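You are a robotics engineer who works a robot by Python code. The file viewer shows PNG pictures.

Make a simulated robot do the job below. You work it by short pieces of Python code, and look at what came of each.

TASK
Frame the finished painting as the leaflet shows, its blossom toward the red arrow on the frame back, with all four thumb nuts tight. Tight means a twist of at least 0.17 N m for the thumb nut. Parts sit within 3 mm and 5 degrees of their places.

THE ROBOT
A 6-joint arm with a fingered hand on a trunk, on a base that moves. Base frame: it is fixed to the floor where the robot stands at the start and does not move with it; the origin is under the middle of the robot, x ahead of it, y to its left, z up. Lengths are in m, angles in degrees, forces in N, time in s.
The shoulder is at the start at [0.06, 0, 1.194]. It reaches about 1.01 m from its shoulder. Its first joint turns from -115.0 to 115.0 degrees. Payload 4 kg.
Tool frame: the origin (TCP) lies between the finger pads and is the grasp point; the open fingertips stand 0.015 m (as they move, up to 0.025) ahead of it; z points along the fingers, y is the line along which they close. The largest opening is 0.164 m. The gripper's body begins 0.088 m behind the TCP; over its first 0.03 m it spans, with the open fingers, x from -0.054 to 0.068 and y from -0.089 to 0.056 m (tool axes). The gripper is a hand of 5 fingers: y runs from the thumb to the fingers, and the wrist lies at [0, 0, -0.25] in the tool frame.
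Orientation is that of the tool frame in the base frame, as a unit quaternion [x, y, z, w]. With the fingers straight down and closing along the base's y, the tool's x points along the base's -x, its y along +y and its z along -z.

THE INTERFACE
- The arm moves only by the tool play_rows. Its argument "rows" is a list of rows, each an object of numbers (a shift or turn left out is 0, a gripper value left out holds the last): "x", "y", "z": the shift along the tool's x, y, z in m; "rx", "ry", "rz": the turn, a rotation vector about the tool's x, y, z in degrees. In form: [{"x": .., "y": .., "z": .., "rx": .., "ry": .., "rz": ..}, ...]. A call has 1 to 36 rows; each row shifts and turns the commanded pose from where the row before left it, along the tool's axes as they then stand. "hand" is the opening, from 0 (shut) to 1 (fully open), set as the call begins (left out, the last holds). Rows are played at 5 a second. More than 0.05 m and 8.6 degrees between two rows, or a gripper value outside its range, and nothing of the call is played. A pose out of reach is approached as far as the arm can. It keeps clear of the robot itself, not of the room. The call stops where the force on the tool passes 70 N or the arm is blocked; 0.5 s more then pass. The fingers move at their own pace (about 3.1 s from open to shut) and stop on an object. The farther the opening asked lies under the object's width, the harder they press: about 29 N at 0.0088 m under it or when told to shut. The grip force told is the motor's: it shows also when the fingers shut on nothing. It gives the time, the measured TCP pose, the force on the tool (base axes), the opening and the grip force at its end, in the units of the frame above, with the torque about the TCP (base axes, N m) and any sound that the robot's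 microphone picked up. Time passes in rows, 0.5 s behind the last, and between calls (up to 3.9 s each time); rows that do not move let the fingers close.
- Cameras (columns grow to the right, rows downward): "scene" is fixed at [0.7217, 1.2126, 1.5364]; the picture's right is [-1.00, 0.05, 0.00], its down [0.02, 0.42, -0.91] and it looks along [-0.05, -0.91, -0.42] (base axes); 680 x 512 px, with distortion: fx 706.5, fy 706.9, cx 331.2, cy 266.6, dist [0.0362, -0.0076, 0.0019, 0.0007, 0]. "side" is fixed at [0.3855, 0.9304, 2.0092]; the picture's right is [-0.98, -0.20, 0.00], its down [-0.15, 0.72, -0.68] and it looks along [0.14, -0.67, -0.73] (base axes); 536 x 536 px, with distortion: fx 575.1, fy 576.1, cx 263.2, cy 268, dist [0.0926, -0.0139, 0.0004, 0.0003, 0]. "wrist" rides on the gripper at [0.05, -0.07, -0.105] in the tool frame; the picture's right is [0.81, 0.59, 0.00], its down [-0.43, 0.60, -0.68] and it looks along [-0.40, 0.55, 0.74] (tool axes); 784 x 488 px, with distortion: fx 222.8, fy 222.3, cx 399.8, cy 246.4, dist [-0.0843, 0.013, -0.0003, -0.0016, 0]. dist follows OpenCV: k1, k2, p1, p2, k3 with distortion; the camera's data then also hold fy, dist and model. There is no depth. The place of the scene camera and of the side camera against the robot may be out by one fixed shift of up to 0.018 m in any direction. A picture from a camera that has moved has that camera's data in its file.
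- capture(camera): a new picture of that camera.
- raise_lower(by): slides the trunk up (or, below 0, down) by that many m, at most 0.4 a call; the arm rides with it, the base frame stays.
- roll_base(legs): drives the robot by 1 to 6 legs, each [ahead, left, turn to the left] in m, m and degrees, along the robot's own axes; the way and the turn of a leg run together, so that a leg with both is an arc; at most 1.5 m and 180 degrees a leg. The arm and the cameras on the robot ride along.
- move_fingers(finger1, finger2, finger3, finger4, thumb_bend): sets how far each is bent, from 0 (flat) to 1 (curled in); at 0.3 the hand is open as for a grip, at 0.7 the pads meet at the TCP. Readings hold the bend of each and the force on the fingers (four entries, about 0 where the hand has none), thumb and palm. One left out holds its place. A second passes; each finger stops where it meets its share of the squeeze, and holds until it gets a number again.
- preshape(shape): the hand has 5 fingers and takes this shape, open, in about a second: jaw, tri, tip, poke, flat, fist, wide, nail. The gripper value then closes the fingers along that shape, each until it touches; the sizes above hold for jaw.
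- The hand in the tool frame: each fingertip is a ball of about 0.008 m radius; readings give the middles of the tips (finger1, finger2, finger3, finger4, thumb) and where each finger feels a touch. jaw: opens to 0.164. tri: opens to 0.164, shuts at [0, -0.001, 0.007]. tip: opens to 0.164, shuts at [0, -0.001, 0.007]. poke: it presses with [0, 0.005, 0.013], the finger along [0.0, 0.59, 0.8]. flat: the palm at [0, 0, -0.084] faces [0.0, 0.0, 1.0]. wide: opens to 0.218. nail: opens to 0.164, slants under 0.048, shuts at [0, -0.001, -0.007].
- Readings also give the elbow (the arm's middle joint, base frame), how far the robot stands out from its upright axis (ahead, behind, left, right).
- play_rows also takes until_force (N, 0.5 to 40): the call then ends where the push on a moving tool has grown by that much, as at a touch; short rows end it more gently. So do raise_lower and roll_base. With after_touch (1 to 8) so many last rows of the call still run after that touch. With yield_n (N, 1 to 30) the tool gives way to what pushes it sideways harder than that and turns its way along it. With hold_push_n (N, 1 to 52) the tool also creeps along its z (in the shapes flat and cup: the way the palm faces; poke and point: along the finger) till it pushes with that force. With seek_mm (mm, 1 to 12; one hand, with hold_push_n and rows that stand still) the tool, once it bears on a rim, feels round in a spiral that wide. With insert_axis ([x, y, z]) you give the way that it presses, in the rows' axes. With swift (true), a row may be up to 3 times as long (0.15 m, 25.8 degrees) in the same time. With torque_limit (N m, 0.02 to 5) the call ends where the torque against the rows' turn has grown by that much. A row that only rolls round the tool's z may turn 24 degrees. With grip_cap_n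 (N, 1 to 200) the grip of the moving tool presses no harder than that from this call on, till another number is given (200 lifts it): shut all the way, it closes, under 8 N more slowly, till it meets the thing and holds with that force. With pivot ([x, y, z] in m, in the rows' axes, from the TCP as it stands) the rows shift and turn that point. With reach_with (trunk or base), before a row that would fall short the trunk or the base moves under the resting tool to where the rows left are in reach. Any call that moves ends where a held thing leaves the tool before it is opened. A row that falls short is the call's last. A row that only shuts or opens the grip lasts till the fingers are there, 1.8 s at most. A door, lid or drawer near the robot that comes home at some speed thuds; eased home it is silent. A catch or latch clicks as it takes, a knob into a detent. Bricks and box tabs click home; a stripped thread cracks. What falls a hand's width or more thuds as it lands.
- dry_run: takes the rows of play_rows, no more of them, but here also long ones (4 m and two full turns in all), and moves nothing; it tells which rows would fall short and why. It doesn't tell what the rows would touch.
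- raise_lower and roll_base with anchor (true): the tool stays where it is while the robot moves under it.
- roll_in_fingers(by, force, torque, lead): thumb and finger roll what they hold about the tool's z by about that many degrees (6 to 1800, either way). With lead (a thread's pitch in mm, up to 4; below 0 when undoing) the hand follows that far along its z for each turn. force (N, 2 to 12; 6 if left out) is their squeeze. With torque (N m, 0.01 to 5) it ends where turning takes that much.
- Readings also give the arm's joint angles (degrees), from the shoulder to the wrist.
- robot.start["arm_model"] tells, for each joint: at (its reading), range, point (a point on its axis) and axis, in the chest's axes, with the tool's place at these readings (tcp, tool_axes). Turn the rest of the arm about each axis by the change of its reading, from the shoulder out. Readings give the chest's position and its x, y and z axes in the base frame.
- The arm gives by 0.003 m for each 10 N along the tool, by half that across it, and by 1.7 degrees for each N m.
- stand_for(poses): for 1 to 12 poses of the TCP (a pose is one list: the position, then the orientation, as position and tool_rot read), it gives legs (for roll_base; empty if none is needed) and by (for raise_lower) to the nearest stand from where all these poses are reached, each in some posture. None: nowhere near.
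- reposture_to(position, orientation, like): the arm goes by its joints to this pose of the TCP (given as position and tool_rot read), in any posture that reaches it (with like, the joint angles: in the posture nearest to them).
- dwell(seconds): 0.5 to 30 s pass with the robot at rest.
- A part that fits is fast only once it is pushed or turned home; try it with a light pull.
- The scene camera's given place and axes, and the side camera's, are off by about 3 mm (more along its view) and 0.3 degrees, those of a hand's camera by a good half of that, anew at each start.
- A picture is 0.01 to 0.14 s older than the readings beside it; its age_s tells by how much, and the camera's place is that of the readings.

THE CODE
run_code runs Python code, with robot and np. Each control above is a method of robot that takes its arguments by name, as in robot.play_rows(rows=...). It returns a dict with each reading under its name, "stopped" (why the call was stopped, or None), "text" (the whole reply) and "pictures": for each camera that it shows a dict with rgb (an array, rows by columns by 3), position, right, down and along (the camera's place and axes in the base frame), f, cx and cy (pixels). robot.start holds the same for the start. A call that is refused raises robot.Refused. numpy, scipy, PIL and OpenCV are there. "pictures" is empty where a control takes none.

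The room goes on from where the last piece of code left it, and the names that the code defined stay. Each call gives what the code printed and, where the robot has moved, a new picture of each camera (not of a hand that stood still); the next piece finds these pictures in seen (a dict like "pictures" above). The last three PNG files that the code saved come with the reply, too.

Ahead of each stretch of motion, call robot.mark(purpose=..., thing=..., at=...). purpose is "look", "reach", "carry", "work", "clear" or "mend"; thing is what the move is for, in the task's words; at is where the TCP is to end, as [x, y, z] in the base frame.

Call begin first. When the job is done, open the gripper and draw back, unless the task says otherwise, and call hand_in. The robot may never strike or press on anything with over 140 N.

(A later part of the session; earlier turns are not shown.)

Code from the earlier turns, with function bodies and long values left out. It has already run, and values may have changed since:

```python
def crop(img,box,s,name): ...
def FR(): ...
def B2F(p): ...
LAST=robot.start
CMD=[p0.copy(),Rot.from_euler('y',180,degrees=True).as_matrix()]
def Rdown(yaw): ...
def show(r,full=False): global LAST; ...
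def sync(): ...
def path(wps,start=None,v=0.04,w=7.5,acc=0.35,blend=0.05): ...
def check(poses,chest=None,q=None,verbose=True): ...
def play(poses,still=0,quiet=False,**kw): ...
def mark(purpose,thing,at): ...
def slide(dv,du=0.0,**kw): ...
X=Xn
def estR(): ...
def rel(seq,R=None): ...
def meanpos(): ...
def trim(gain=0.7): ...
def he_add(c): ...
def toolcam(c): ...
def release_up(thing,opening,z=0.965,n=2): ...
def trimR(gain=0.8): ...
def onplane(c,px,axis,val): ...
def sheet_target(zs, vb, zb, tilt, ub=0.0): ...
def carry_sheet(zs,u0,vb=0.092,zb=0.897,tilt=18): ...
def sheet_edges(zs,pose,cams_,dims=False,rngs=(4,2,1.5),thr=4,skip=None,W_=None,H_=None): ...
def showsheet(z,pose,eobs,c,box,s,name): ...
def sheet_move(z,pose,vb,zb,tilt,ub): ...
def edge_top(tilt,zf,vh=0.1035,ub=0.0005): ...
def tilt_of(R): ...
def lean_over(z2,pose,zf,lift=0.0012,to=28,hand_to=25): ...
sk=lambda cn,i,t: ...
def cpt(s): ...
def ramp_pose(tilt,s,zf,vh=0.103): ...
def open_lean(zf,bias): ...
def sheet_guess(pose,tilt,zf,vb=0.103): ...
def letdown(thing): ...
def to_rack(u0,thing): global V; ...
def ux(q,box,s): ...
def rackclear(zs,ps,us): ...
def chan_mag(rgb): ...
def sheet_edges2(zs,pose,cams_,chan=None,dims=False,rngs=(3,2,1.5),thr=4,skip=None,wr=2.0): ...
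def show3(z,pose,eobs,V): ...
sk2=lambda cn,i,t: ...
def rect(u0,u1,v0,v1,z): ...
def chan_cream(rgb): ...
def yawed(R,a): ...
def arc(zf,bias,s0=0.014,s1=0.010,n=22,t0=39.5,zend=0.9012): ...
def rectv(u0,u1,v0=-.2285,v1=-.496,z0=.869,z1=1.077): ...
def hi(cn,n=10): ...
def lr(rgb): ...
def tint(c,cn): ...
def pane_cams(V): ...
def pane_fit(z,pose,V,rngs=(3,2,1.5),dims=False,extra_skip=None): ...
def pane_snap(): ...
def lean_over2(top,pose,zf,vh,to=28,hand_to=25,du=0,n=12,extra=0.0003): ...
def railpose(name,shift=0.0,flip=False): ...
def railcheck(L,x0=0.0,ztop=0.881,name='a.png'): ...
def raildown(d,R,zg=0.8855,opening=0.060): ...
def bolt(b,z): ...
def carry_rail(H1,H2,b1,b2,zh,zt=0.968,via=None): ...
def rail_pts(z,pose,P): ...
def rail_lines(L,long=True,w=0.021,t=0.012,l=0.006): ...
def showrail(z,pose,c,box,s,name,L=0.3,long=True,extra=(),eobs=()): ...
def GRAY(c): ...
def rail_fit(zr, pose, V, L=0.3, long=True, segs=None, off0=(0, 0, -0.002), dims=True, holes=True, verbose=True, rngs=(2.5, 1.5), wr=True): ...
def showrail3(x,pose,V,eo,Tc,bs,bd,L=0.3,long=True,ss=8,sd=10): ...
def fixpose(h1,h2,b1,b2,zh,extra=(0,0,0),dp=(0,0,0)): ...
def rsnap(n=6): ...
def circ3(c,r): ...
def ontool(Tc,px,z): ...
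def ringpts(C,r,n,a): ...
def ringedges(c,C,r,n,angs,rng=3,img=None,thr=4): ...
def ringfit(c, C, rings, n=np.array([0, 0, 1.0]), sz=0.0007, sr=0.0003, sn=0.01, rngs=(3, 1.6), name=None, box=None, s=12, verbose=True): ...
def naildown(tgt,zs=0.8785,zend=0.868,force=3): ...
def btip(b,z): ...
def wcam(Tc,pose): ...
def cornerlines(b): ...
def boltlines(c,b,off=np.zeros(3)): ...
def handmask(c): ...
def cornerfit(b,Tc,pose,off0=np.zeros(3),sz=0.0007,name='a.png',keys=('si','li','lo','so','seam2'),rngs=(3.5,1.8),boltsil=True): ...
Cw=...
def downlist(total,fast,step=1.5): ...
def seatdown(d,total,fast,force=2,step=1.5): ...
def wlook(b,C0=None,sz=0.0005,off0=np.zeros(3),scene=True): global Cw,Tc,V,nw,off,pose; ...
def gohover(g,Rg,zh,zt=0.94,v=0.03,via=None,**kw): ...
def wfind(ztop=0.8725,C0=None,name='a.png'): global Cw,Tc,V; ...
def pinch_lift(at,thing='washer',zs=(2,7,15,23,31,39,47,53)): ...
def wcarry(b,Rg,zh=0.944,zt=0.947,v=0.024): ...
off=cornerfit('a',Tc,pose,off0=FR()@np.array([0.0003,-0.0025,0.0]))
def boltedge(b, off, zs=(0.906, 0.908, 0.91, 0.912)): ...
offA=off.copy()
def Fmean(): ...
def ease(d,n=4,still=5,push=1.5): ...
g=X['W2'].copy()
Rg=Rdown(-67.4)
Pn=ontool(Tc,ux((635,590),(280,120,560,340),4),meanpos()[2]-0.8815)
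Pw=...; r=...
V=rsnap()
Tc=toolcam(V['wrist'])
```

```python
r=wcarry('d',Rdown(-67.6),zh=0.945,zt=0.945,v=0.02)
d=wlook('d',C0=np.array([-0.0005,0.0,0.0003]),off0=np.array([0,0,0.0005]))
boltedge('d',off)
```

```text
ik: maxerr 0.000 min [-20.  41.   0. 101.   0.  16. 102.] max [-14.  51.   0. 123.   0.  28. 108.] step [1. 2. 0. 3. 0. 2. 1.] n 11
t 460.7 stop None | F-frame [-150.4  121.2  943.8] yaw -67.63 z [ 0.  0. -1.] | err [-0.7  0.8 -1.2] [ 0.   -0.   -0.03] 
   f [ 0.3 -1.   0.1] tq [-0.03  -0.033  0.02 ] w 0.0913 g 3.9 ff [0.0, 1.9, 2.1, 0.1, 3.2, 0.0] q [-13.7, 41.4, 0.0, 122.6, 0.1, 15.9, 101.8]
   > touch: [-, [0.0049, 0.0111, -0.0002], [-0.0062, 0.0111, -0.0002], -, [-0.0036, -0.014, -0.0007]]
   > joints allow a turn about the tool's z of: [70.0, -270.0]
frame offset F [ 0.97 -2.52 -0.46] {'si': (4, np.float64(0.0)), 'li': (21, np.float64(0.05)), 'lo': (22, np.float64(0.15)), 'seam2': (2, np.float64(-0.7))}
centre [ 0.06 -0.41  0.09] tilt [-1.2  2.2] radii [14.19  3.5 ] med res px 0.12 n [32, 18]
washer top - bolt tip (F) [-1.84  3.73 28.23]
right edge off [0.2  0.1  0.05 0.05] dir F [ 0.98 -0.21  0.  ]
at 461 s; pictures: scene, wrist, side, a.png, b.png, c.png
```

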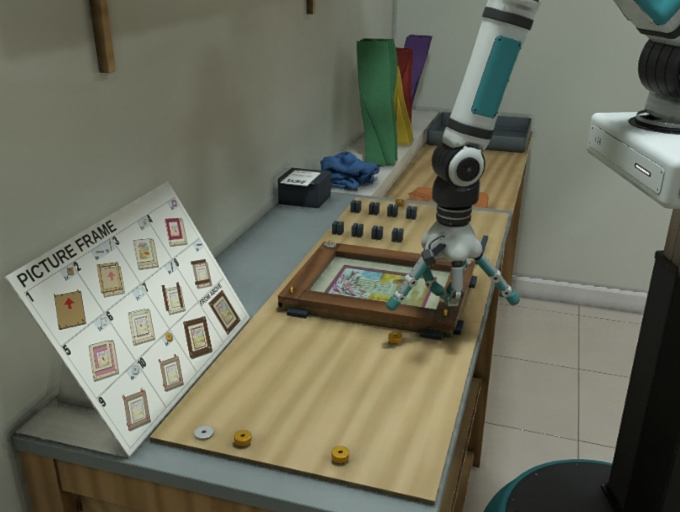

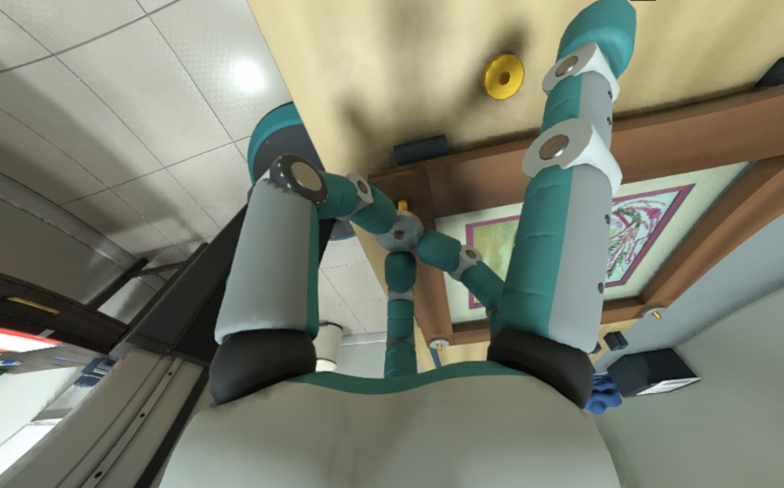

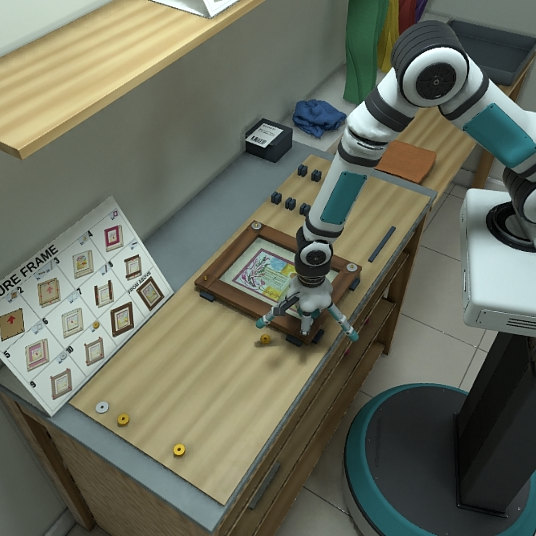

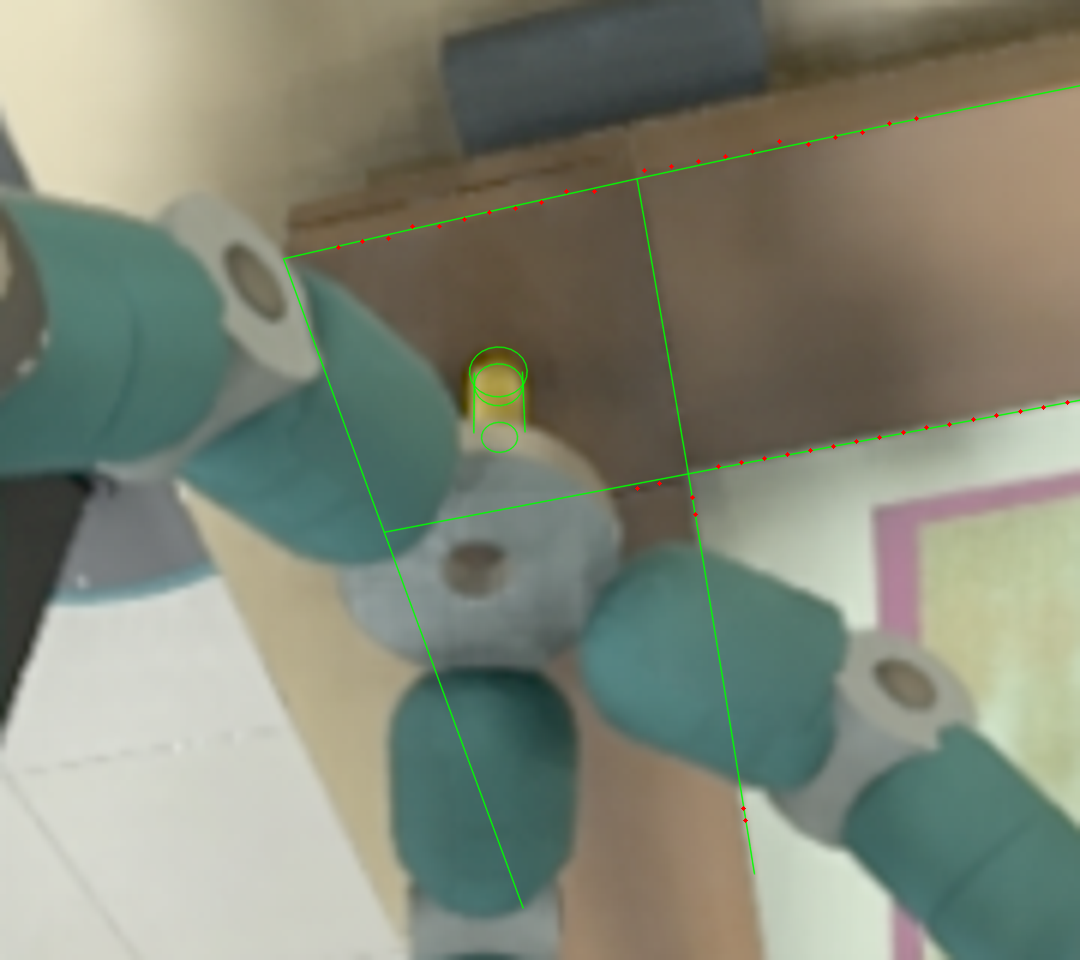

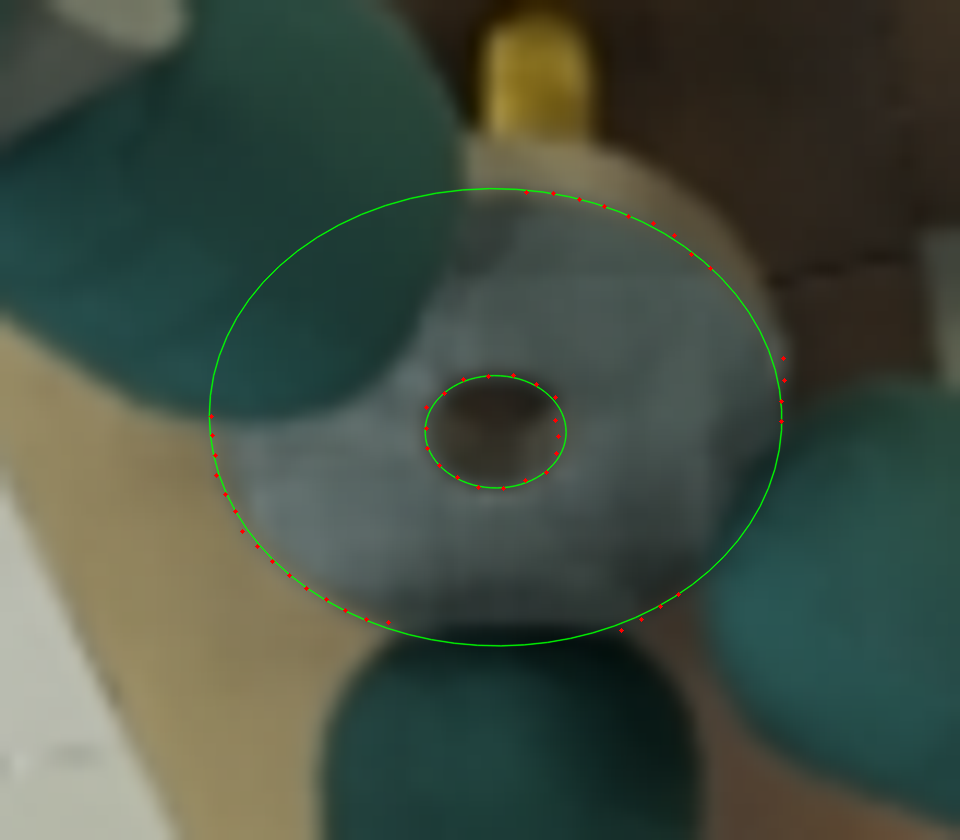

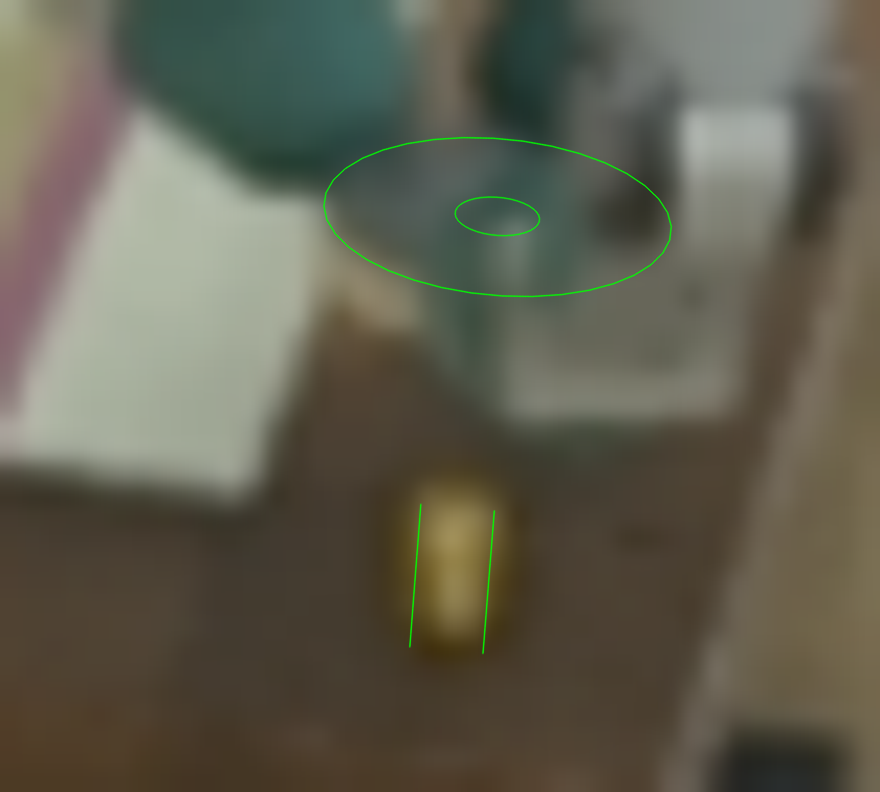

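```python
offD=off.copy()
r=seatdown((2.0,-2.9),42,20)
d=wlook('d',C0=np.array([0,-0.0004,0.0]),off0=offD+[0,0,0.0007])
```

```text
t 464.8 stop stopped in row 18: the force on the tool changed by as much as was asked; the commanded pose now lies on the row's line, as far along as the tool got | F-frame [-150.   117.   911.1] yaw -67.63 z [ 0.  0. -1.] | err [-1.8 -1.1  9.1] [-0.  0. -0.] 
   f [-0.2  1.2  0.2] tq [-0.013  0.006 -0.01 ] w 0.0913 g 3.4 ff [0.0, 2.0, 1.7, 0.1, 3.5, 0.0] q [-13.1, 46.8, 0.0, 120.5, 0.0, 12.6, 101.3]
   > touch: [-, [0.0051, 0.012, -0.0014], [-0.0054, 0.0119, -0.0013], -, [-0.0033, -0.0136, -0.0011]]
   > joints allow a turn about the tool's z of: [70.0, -270.0]
   > stopped in row 18: the force on the tool changed by as much as was asked; the commanded pose now lies on the row's line, as far along as the tool got
TCP [-149.3  117.1  911.1]
frame offset F [ 0.94 -2.55  0.79] {'si': (15, np.float64(-0.02)), 'li': (11, np.float64(-0.0)), 'lo': (18, np.float64(-0.01))}
centre [ 0.38 -0.59 -0.21] tilt [-0.7  2.3] radii [14.15  3.79] med res px 0.11 n [31, 17]
washer top - bolt tip (F) [-0.38 -0.06 -5.97]
at 465 s; pictures: scene, wrist, side, a.png, b.png, c.png
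```

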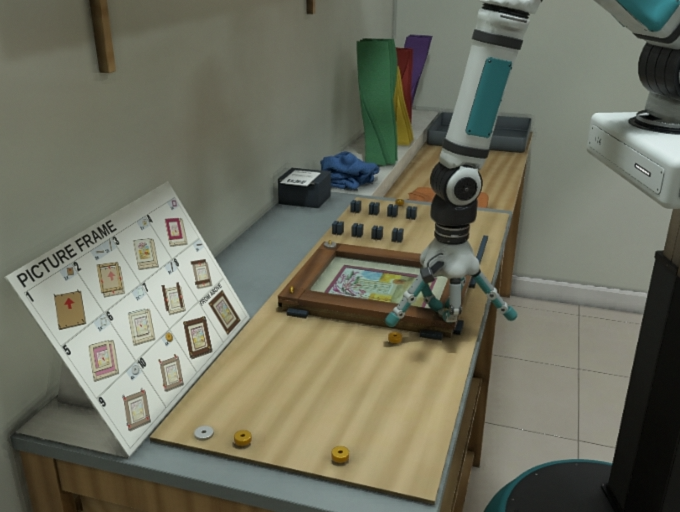

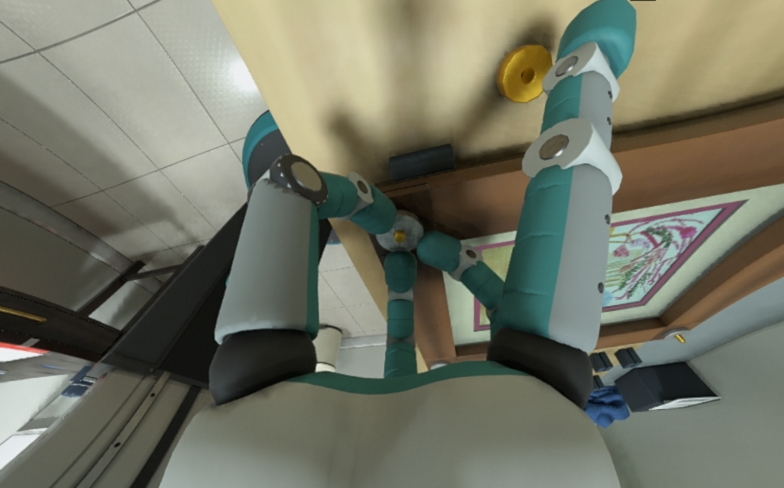

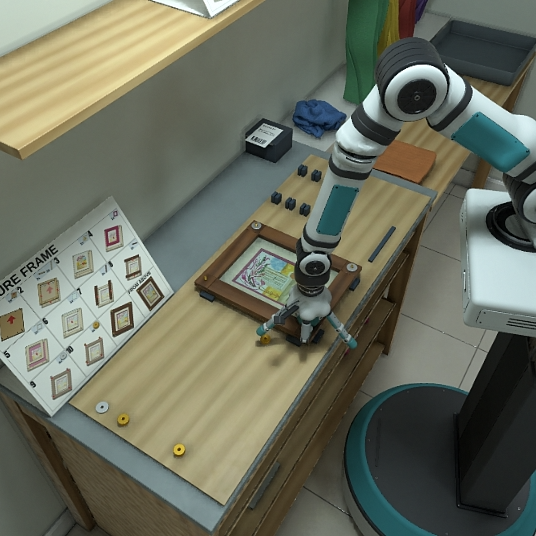

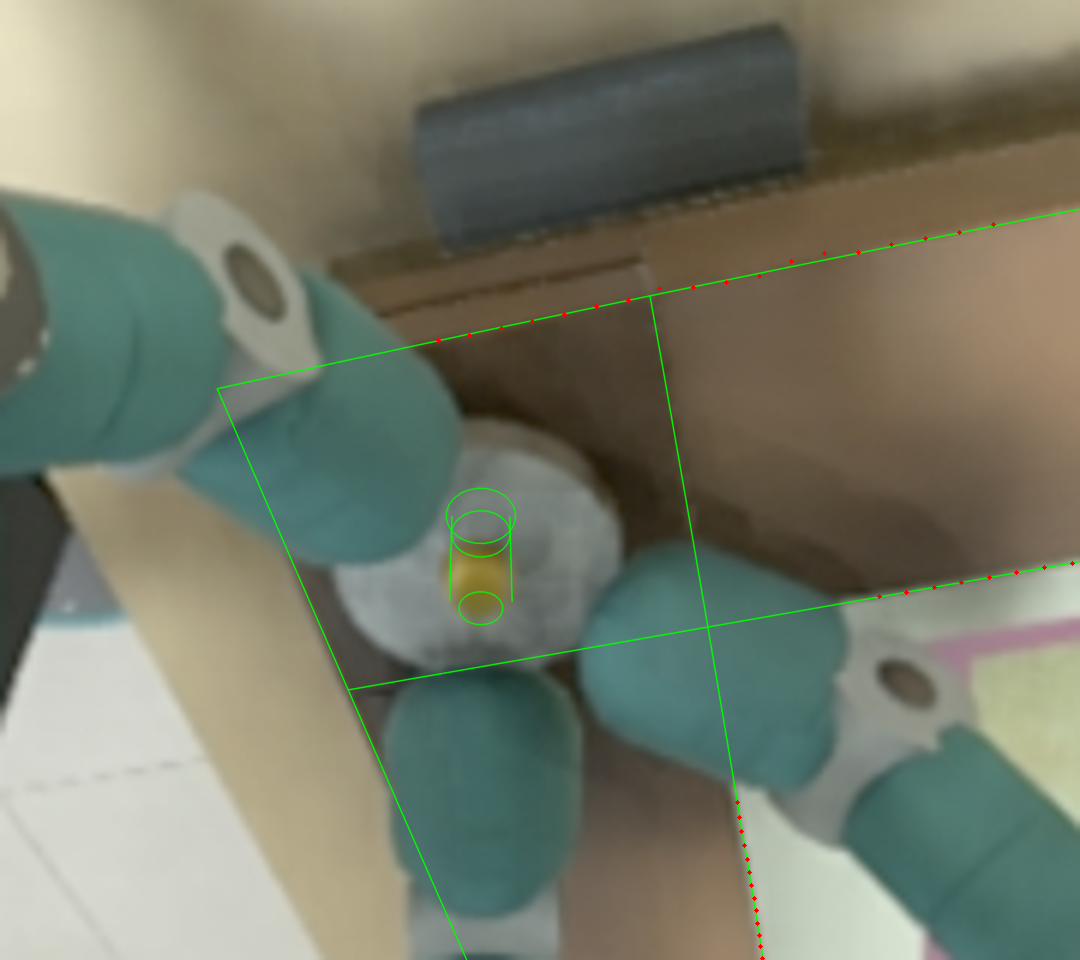

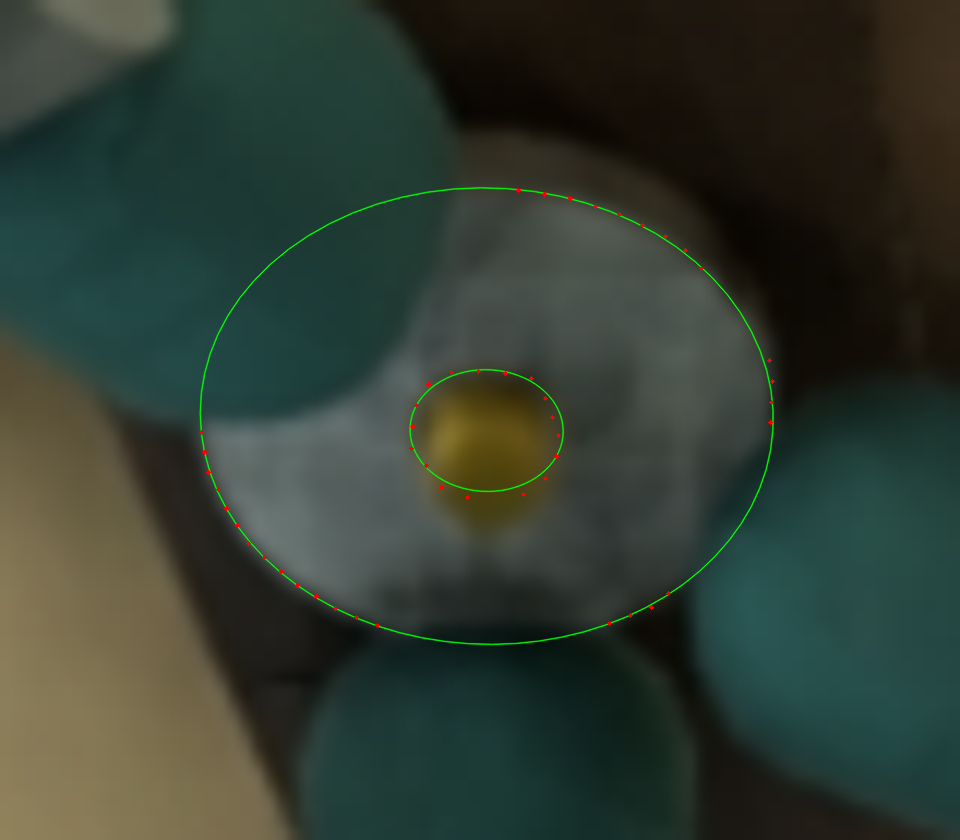

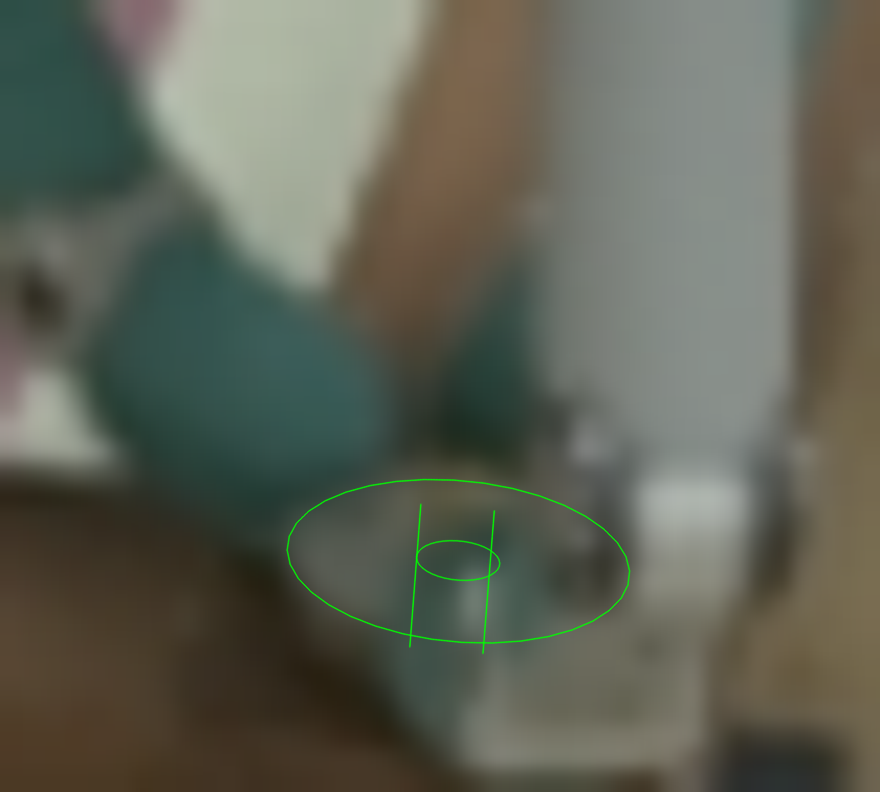

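```python
r=ease((0.2,0.8),still=7)
d=wlook('d',C0=np.array([0,-0.0004,-0.0005]),off0=offD+[0,0,0.0007])
```

```text
t 467.2 stop None | F-frame [-147.9  117.8  906. ] yaw -67.63 z [ 0.  0. -1.] | err [ 1.1 -0.1 -5.1] [0.01 0.01 0.  ] 
   f [-0.4 -0.4  1.7] tq [0.015 0.016 0.04 ] w 0.0913 g 4.5 ff [0.1, 2.7, 2.1, 0.0, 4.8, 0.0] q [-13.2, 47.3, 0.0, 120.1, 0.1, 12.5, 101.3]
   > mean force: [-0.16, 0.23, 0.24]
   > touch: [-, [0.0047, 0.0126, -0.0012], [-0.006, 0.0115, -0.0008], -, [-0.0025, -0.0139, -0.0008]]
   > joints allow a turn about the tool's z of: [70.0, -270.0]
TCP [-148.1  118.1  907.3] mean F [-0.23  0.16  0.24]
frame offset F [ 1.62 -2.51 -0.05] {'si': (16, np.float64(0.0)), 'li': (11, np.float64(0.0)), 'lo': (16, np.float64(0.05))}
centre [ 0.48 -0.79 -0.7 ] tilt [-0.7  1.6] radii [14.06  3.68] med res px 0.13 n [32, 17]
washer top - bolt tip (F) [ 0.17  1.08 -8.45]
at 467 s; pictures: scene, wrist, side, a.png, b.png, c.png
```

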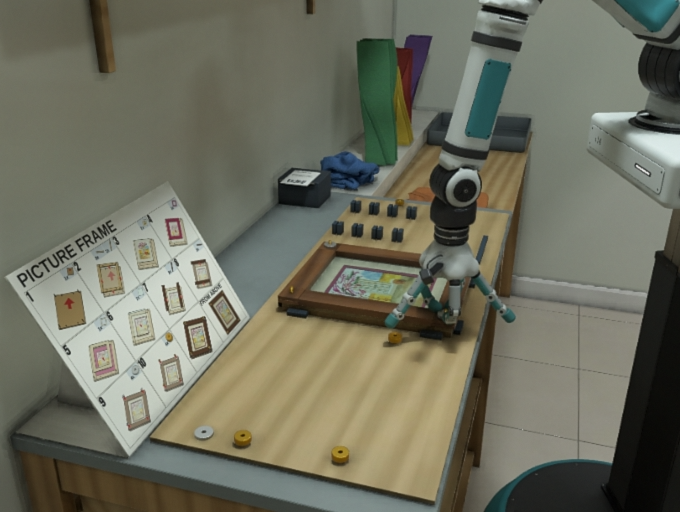

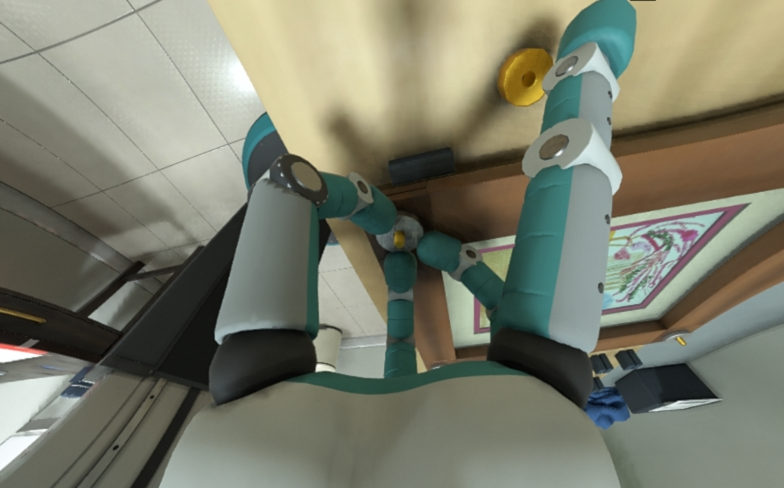

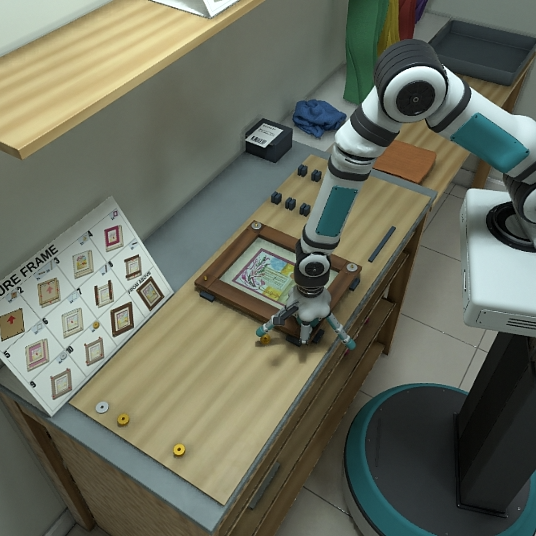

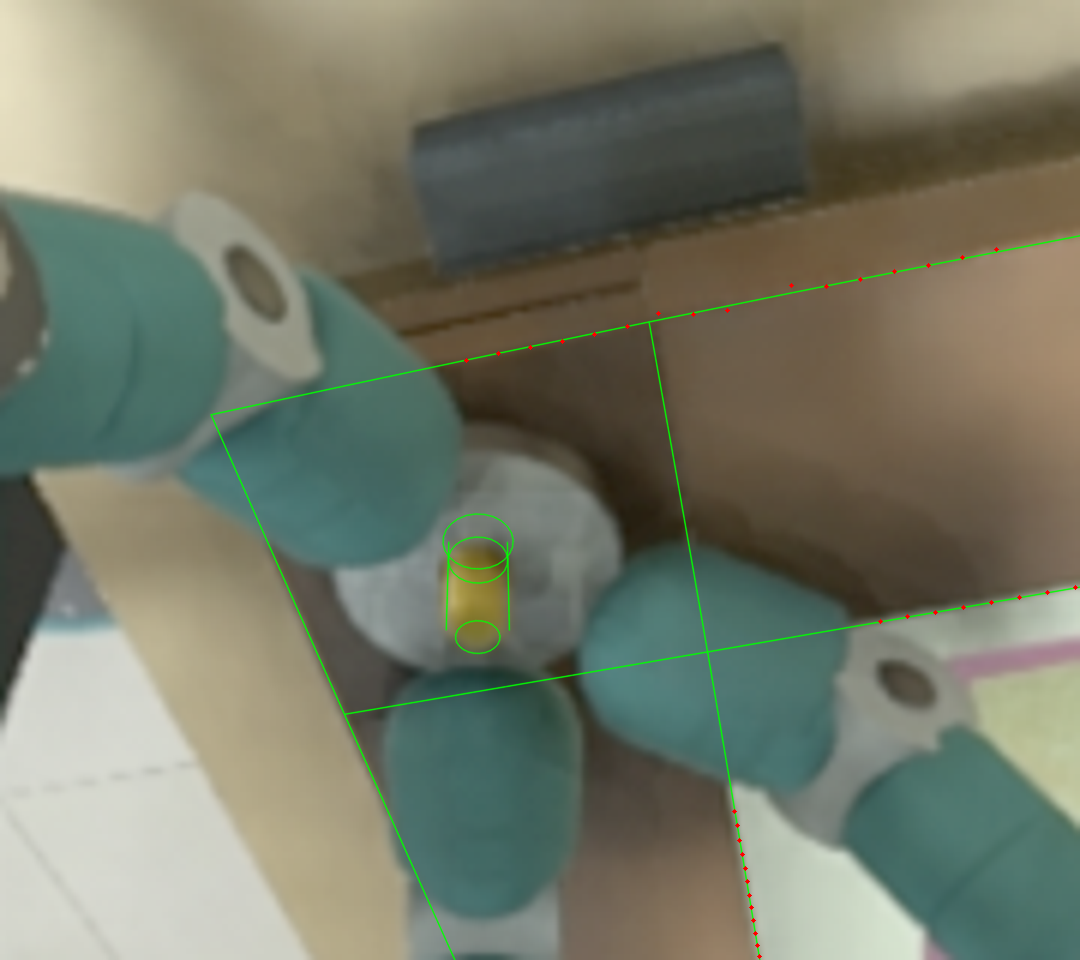

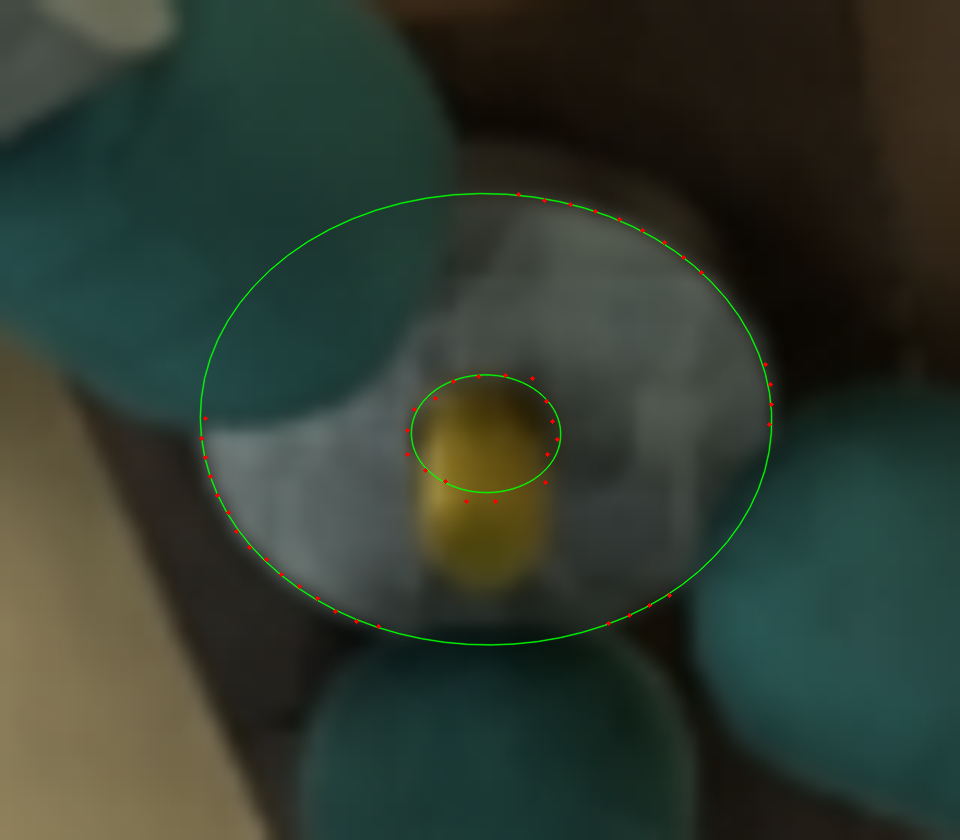

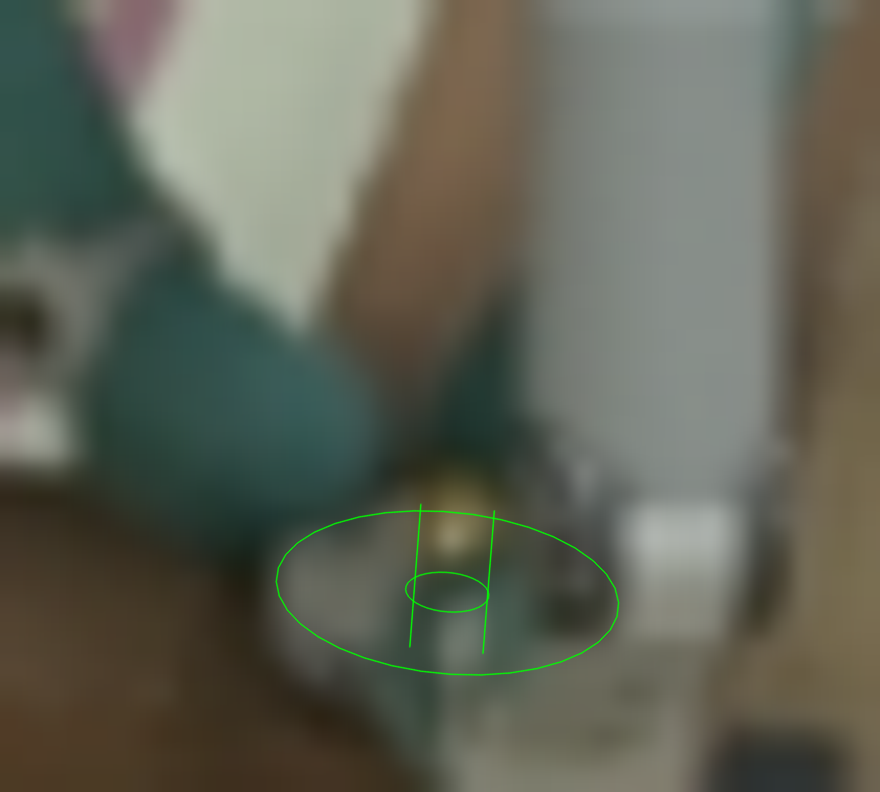

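```python
release_up('washer',0.041,z=0.945,n=2)
up=CMD[0].copy(); up[2]=0.947
r=play(path([(up,CMD[1])],v=0.018,acc=0.35))
g=X['W1'].copy(); g[2]=0.8695
mark('reach','washer',g)
r=slide(0.34); CMD[1]=estR(); CMD[0]=meanpos()
```

```text
t 469.8 stop None | F-frame [-147.8  117.8  906.9] yaw -67.63 z [ 0.  0. -1.] | err [ 0.2 -0.3 -0.4] [0.   0.01 0.  ] 
   f [ 0.7 -0.4 -0.1] tq [ 0.017  0.039 -0.01 ] w 0.0411 g 0.0 ff [0.0, 0.1, 0.1, 0.0, 0.0, 0.0] q [-13.1, 47.3, 0.0, 120.2, 0.0, 12.4, 101.3]
   > mean force: [-0.1, -0.11, 0.26]
   > joints allow a turn about the tool's z of: [70.0, -270.0]
t 471.2 stop None | F-frame [-148.9  117.6  945.2] yaw -67.63 z [ 0.  0. -1.] | err [-0.8 -0.4 -1.8] [0.   0.01 0.  ] 
   f [ 0.1  0.1 -0.5] tq [ 0.02  -0.025 -0.02 ] w 0.0411 g 0.0 ff [0.1, 0.0, 0.1, 0.1, 0.0, 0.1] q [-13.2, 41.0, 0.0, 122.7, 0.0, 16.2, 101.4]
   > joints allow a turn about the tool's z of: [70.0, -270.0]
t 473.8 stop None | F-frame [-149.1  460.3  945.7] yaw -67.52 z [ 0.  0. -1.] | err [-1.   2.3 -1.3] [0.   0.01 0.12] 
   f [ 0.2 -0.7 -0.5] tq [-0.013  0.006  0.01 ] w 0.0411 g 0.1 ff [0.1, 0.0, 0.1, 0.0, 0.1, 0.1] q [-13.3, 41.0, 0.0, 122.7, -0.1, 16.3, 101.5]
base [0.1117, 0.2999, -0.1] chest F [-0.5468  0.2093  1.3341] [[1.0, -0.0006, -0.0016], [0.0006, 1.0, -0.0016], [0.0016, 0.0016, 1.0]]
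at 474 s; pictures: scene, wrist, side
```

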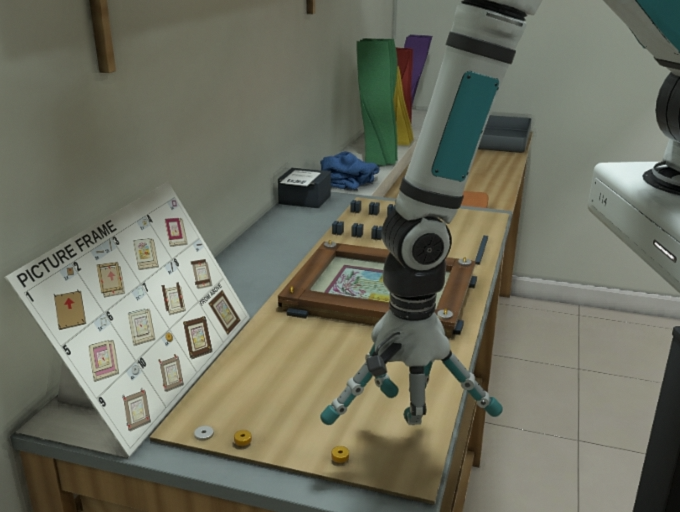

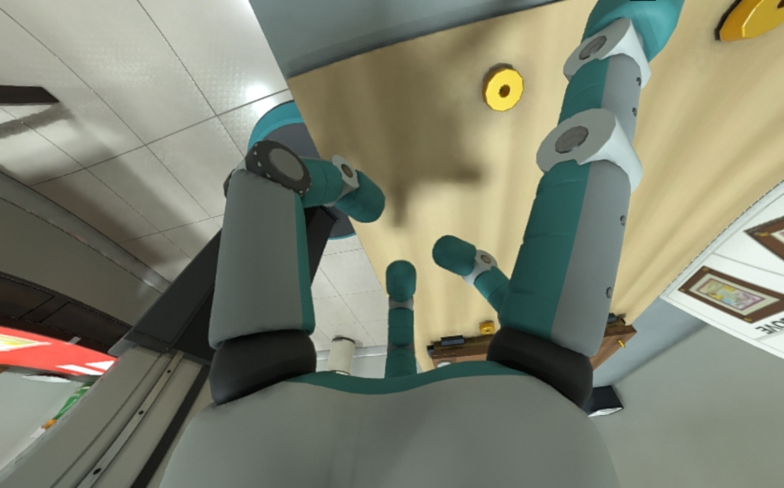

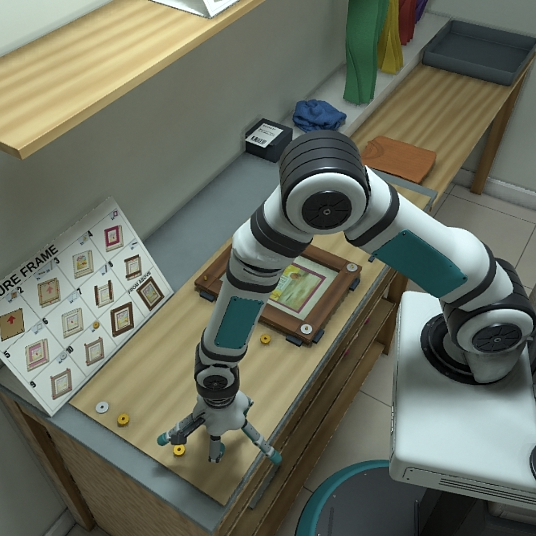

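```python
V=rsnap(); Tc=toolcam(V['wrist']); pose=(meanpos(),estR())
Pn=pose[0]+pose[1]@ontool(Tc,(504.5,90.5),pose[0][2]-0.8805); dn=(Pn-X['N2'])@FR()*1000; print('N2 seen off by',np.round(dn,1))
assert np.abs(dn[:2]).max()<8
Rg=Rdown(-52); g=X['W1']+FR()@np.array([dn[0],dn[1],0])/1000*0.7; g[2]=0.8695
top=g.copy(); top[2]=0.925; hov=g.copy(); hov[2]=0.896
ps=path([(top,Rg)],v=0.028,w=7,acc=0.25); ps+=path([(hov,Rg)],start=ps[-1],v=0.014,acc=0.35); Q,E=check(ps); assert E.max()<0.05
r=play(ps,still=1); trim(); trimR()
Pw=wfind(ztop=0.8730)
crop(V['scene']['rgb'],(130,330,290,480),6,'c.png')
```

```text
N2 seen off by [ 2.6 -1.  -0.1]
ik: maxerr 0.000 min [-13.  42.   0.  51.   0.  17.  77.] max [ -4.  78.   0. 122.   0.  52. 101.] step [1. 4. 0. 8. 0. 4. 3.] n 18
t 478.1 stop None | F-frame [139.2 520.4 896.3] yaw -52.10 z [-0.0015 -0.0054 -1.    ] | err [0.7 0.8 0.3] [-0.31  0.09 -0.1 ] 
   f [-0.1 -0.5 -0.8] tq [-0.022  0.002  0.   ] w 0.0411 g 0.0 ff [0.1, 0.1, 0.0, 0.1, 0.0, 0.0] q [-4.1, 77.7, 0.0, 51.0, -0.3, 51.5, 77.0]
   > joints allow a turn about the tool's z of: [90.0, -250.0]
centre [-0.5  -0.14 23.95] tilt [1.4 0.2] radii [13.98  3.39] med res px 0.11 n [38, 18]
washer at [138.1 519.9 872.9]
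at 478 s; pictures: scene, wrist, side, a.png, c.png
```

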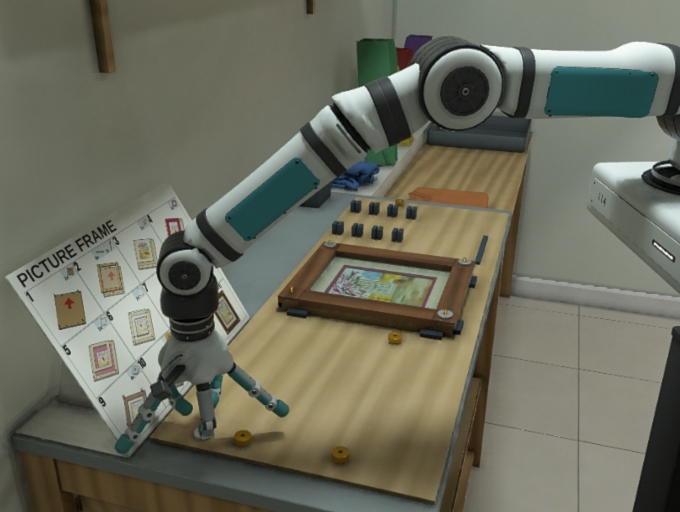

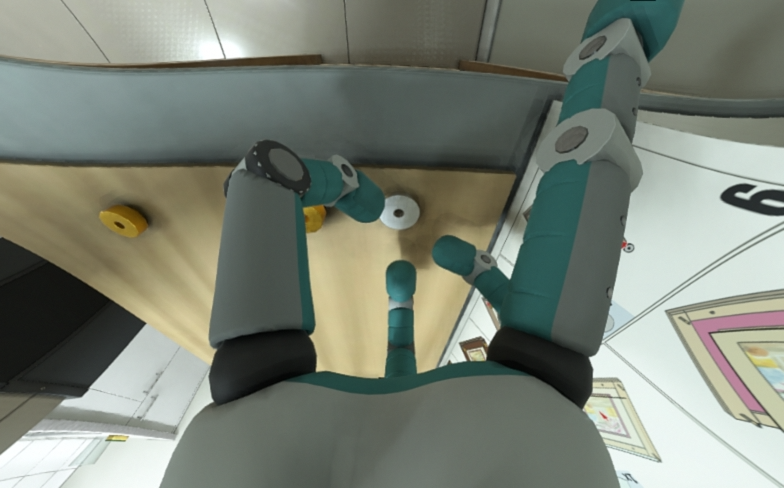

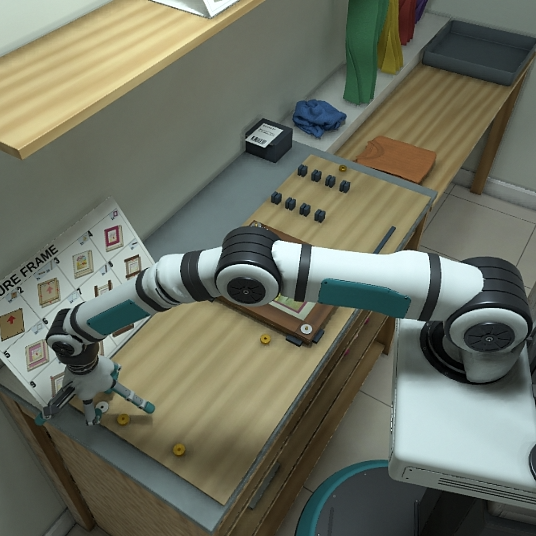

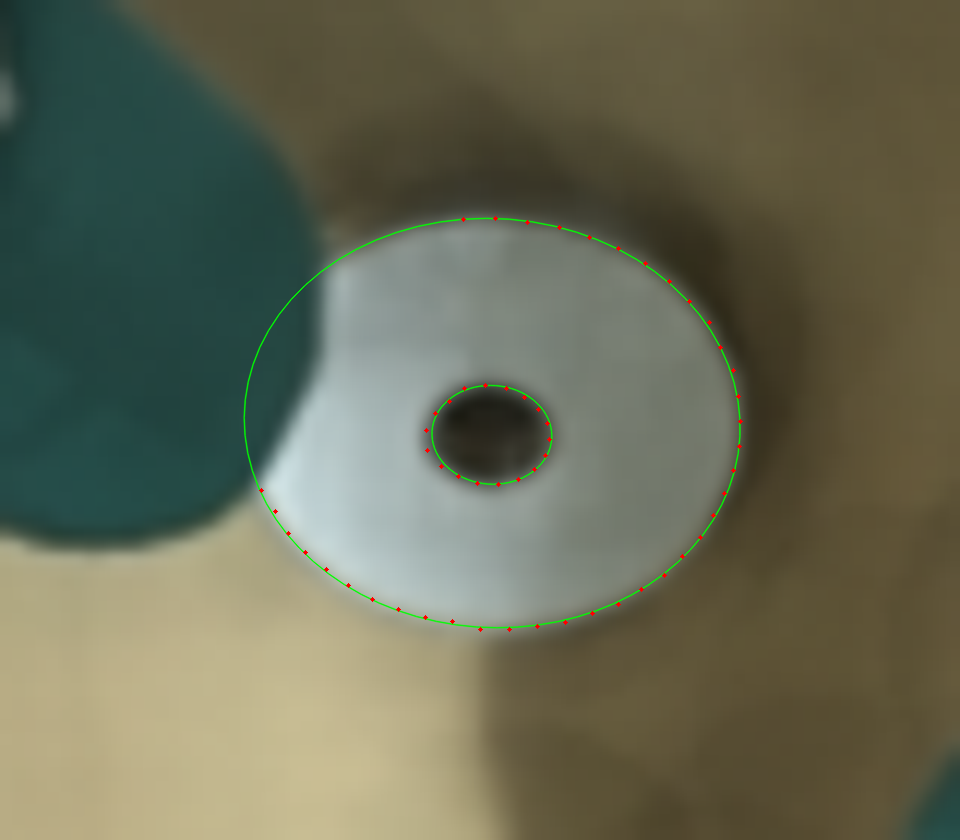

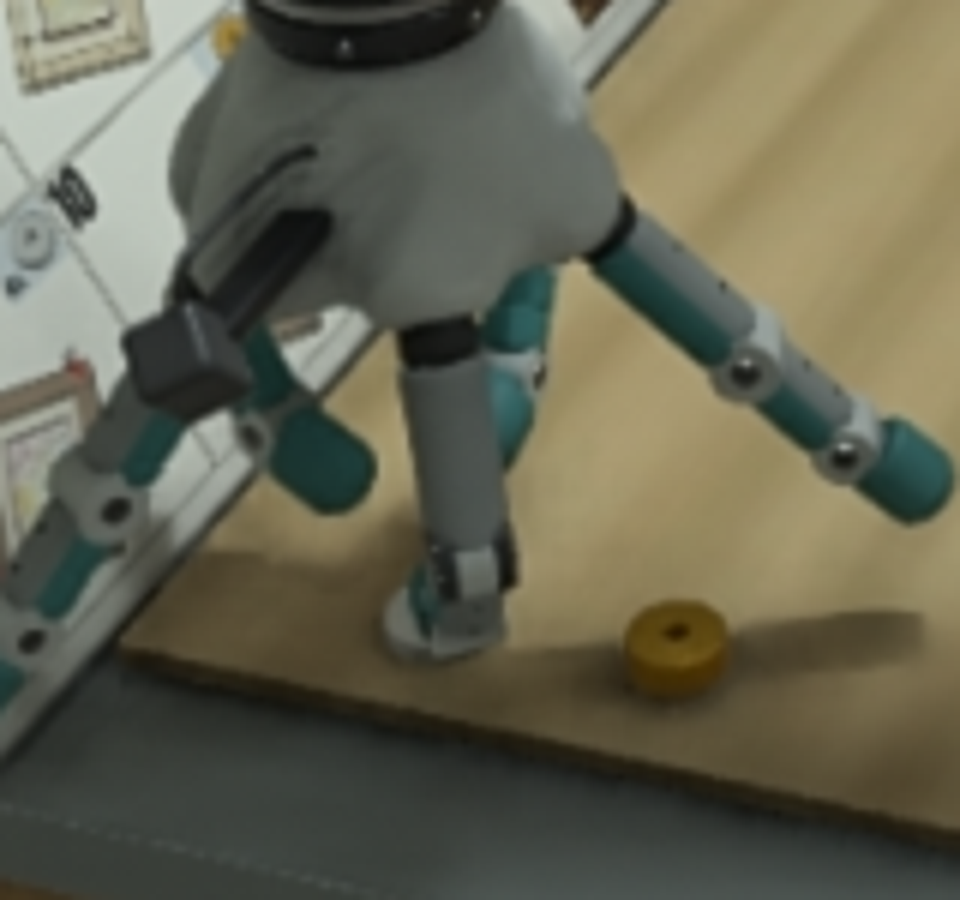

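```python
pose=(meanpos(),estR())
for q in [(553,100),(472,290)]: print('leaflet edge',np.round(B2F(pose[0]+pose[1]@ontool(Tc,q,pose[0][2]-0.866))*1000,1))
f1=B2F(pose[0]+pose[1]@np.array(LAST['fingertips'][0]))*1000; print('finger1',np.round(f1,1)); assert f1[0]<206
def pinch_lift(at,thing='washer',zs=(2,7,15,23,31,39,47,53)):
    r=play([],still=2,hand=0.0,grip_cap_n=5,hold_push_n=3); sync()
    ff=r['finger forces']
    if min(ff[1],ff[2],ff[4])<0.8:
        r=play([],still=2,hold_push_n=3); sync(); ff=r['finger forces']
        if min(ff[1],ff[2],ff[4])<0.8: print('not all three touch'); return r
    r=show(robot.move_fingers(finger1=0.0,finger4=0.0)); CMD[0]=meanpos(); CMD[1]=estR()
    mark('carry',thing,at)
    r=play(rel([(0,0,z) for z in zs])); print(r['bend'],r['fingertips']); return r
r=naildown(Pw,zs=0.877,zend=0.865)
if r['stopped'] and meanpos()[2]<0.8735:
    Pw=wfind(ztop=meanpos()[2]+0.003)
    if np.linalg.norm(Cw[:2])<0.003:
        r=pinch_lift(btip('c',0.907))
V=rsnap(); he_add(V['wrist']); Tc=toolcam(V['wrist'])
crop(V['wrist']['rgb'],(340,180,470,300),8,'b.png')
```

```text
leaflet edge [218.1 591.2 865.4]
leaflet edge [215.1 425.2 866.4]
finger1 [204.  618.  906.1]
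t 481.2 stop stopped in row 13: the force on the tool changed by as much as was asked; the commanded pose now lies on the row's line, as far along as the tool got | F-frame [138.8 519.9 869.5] yaw -52.10 z [-0.0015 -0.0054 -1.    ] | err [0.8 0.1 4.8] [-0.03 -0.03 -0.07] 
   f [-0.4  0.8  1.9] tq [ 0.013 -0.006  0.03 ] w 0.0408 g 0.1 ff [0.0, 0.7, 0.0, 0.0, 1.4, 0.0] q [-4.1, 81.7, 0.0, 47.4, -0.3, 51.0, 77.0]
   > touch: [-, [0.0173, 0.0201, 0.0], -, -, [-0.0002, -0.0278, -0.0004]]
   > joints allow a turn about the tool's z of: [90.0, -250.0]
   > stopped in row 13: the force on the tool changed by as much as was asked; the commanded pose now lies on the row's line, as far along as the tool got
centre [-0.83  0.49 -2.88] tilt [0.3 1.2] radii [13.98  3.4 ] med res px 0.11 n [38, 18]
washer at [138.3 519.1 872.9]
t 482.3 stop None | F-frame [140.1 518.8 869.6] yaw -52.10 z [-0.0015 -0.0054 -1.    ] | err [ 1.4 -1.2 -0.4] [ 0.02 -0.   -0.06] 
   f [ 0.8 -0.4  2.8] tq [-0.008 -0.035  0.03 ] w 0.0224 g 4.6 ff [0.0, 2.0, 2.3, 0.0, 2.2, 0.1] q [-4.1, 81.6, 0.0, 47.7, -0.3, 50.9, 77.0]
   > mean force: [0.48, 0.06, 3.21]
   > touch: [-, [0.0084, 0.0103, -0.004], [-0.0093, 0.0122, -0.0032], -, [-0.0016, -0.0138, -0.0036]]
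   > joints allow a turn about the tool's z of: [90.0, -250.0]
t 483.2 stop None | F-frame [138.1 520.6 868.4] yaw -52.10 z [-0.0015 -0.0054 -1.    ] | err [-1.9  1.7 -1.2] [0. 0. 0.] 
   f [0.4 0.3 1.8] tq [ 0.007 -0.019 -0.04 ] w 0.0955 g 3.5 ff [0.0, 1.9, 1.9, 0.0, 3.1, 0.1] q [-4.1, 81.6, 0.0, 47.6, -0.3, 50.9, 77.0]
   > mean force: [-0.01, 0.07, 1.94]
   > touch: [-, [0.0079, 0.0105, -0.0049], [-0.0084, 0.0123, -0.005], -, [-0.0005, -0.0136, -0.004]]
t 485.2 stop None | F-frame [137.9 519.4 920.5] yaw -52.10 z [-0.0015 -0.0054 -1.    ] | err [-0.2 -0.9 -1.9] [ 0.02 -0.01 -0.06] 
   f [ 0.1 -0.5 -0.5] tq [ 0.007 -0.019 -0.01 ] w 0.0922 g 1.6 ff [0.0, 1.0, 1.0, 0.0, 1.6, 0.1] q [-4.1, 74.0, 0.0, 54.3, -0.3, 51.7, 77.0]
   > touch: [-, [0.0032, 0.0128, -0.0016], [-0.0077, 0.0119, -0.0019], -, [-0.0047, -0.0127, -0.0014]]
   > joints allow a turn about the tool's z of: [90.0, -250.0]
[0.11, 0.71, 0.71, 0.0, 0.59] [[0.1061, -0.0346, -0.0052], [0.0112, 0.0147, -0.0081], [-0.0124, 0.016, -0.0075], [-0.1125, -0.0373, -0.0106], [-0.0002, -0.0188, -0.0074]]
at 485 s; pictures: scene, wrist, side, a.png, b.png
```

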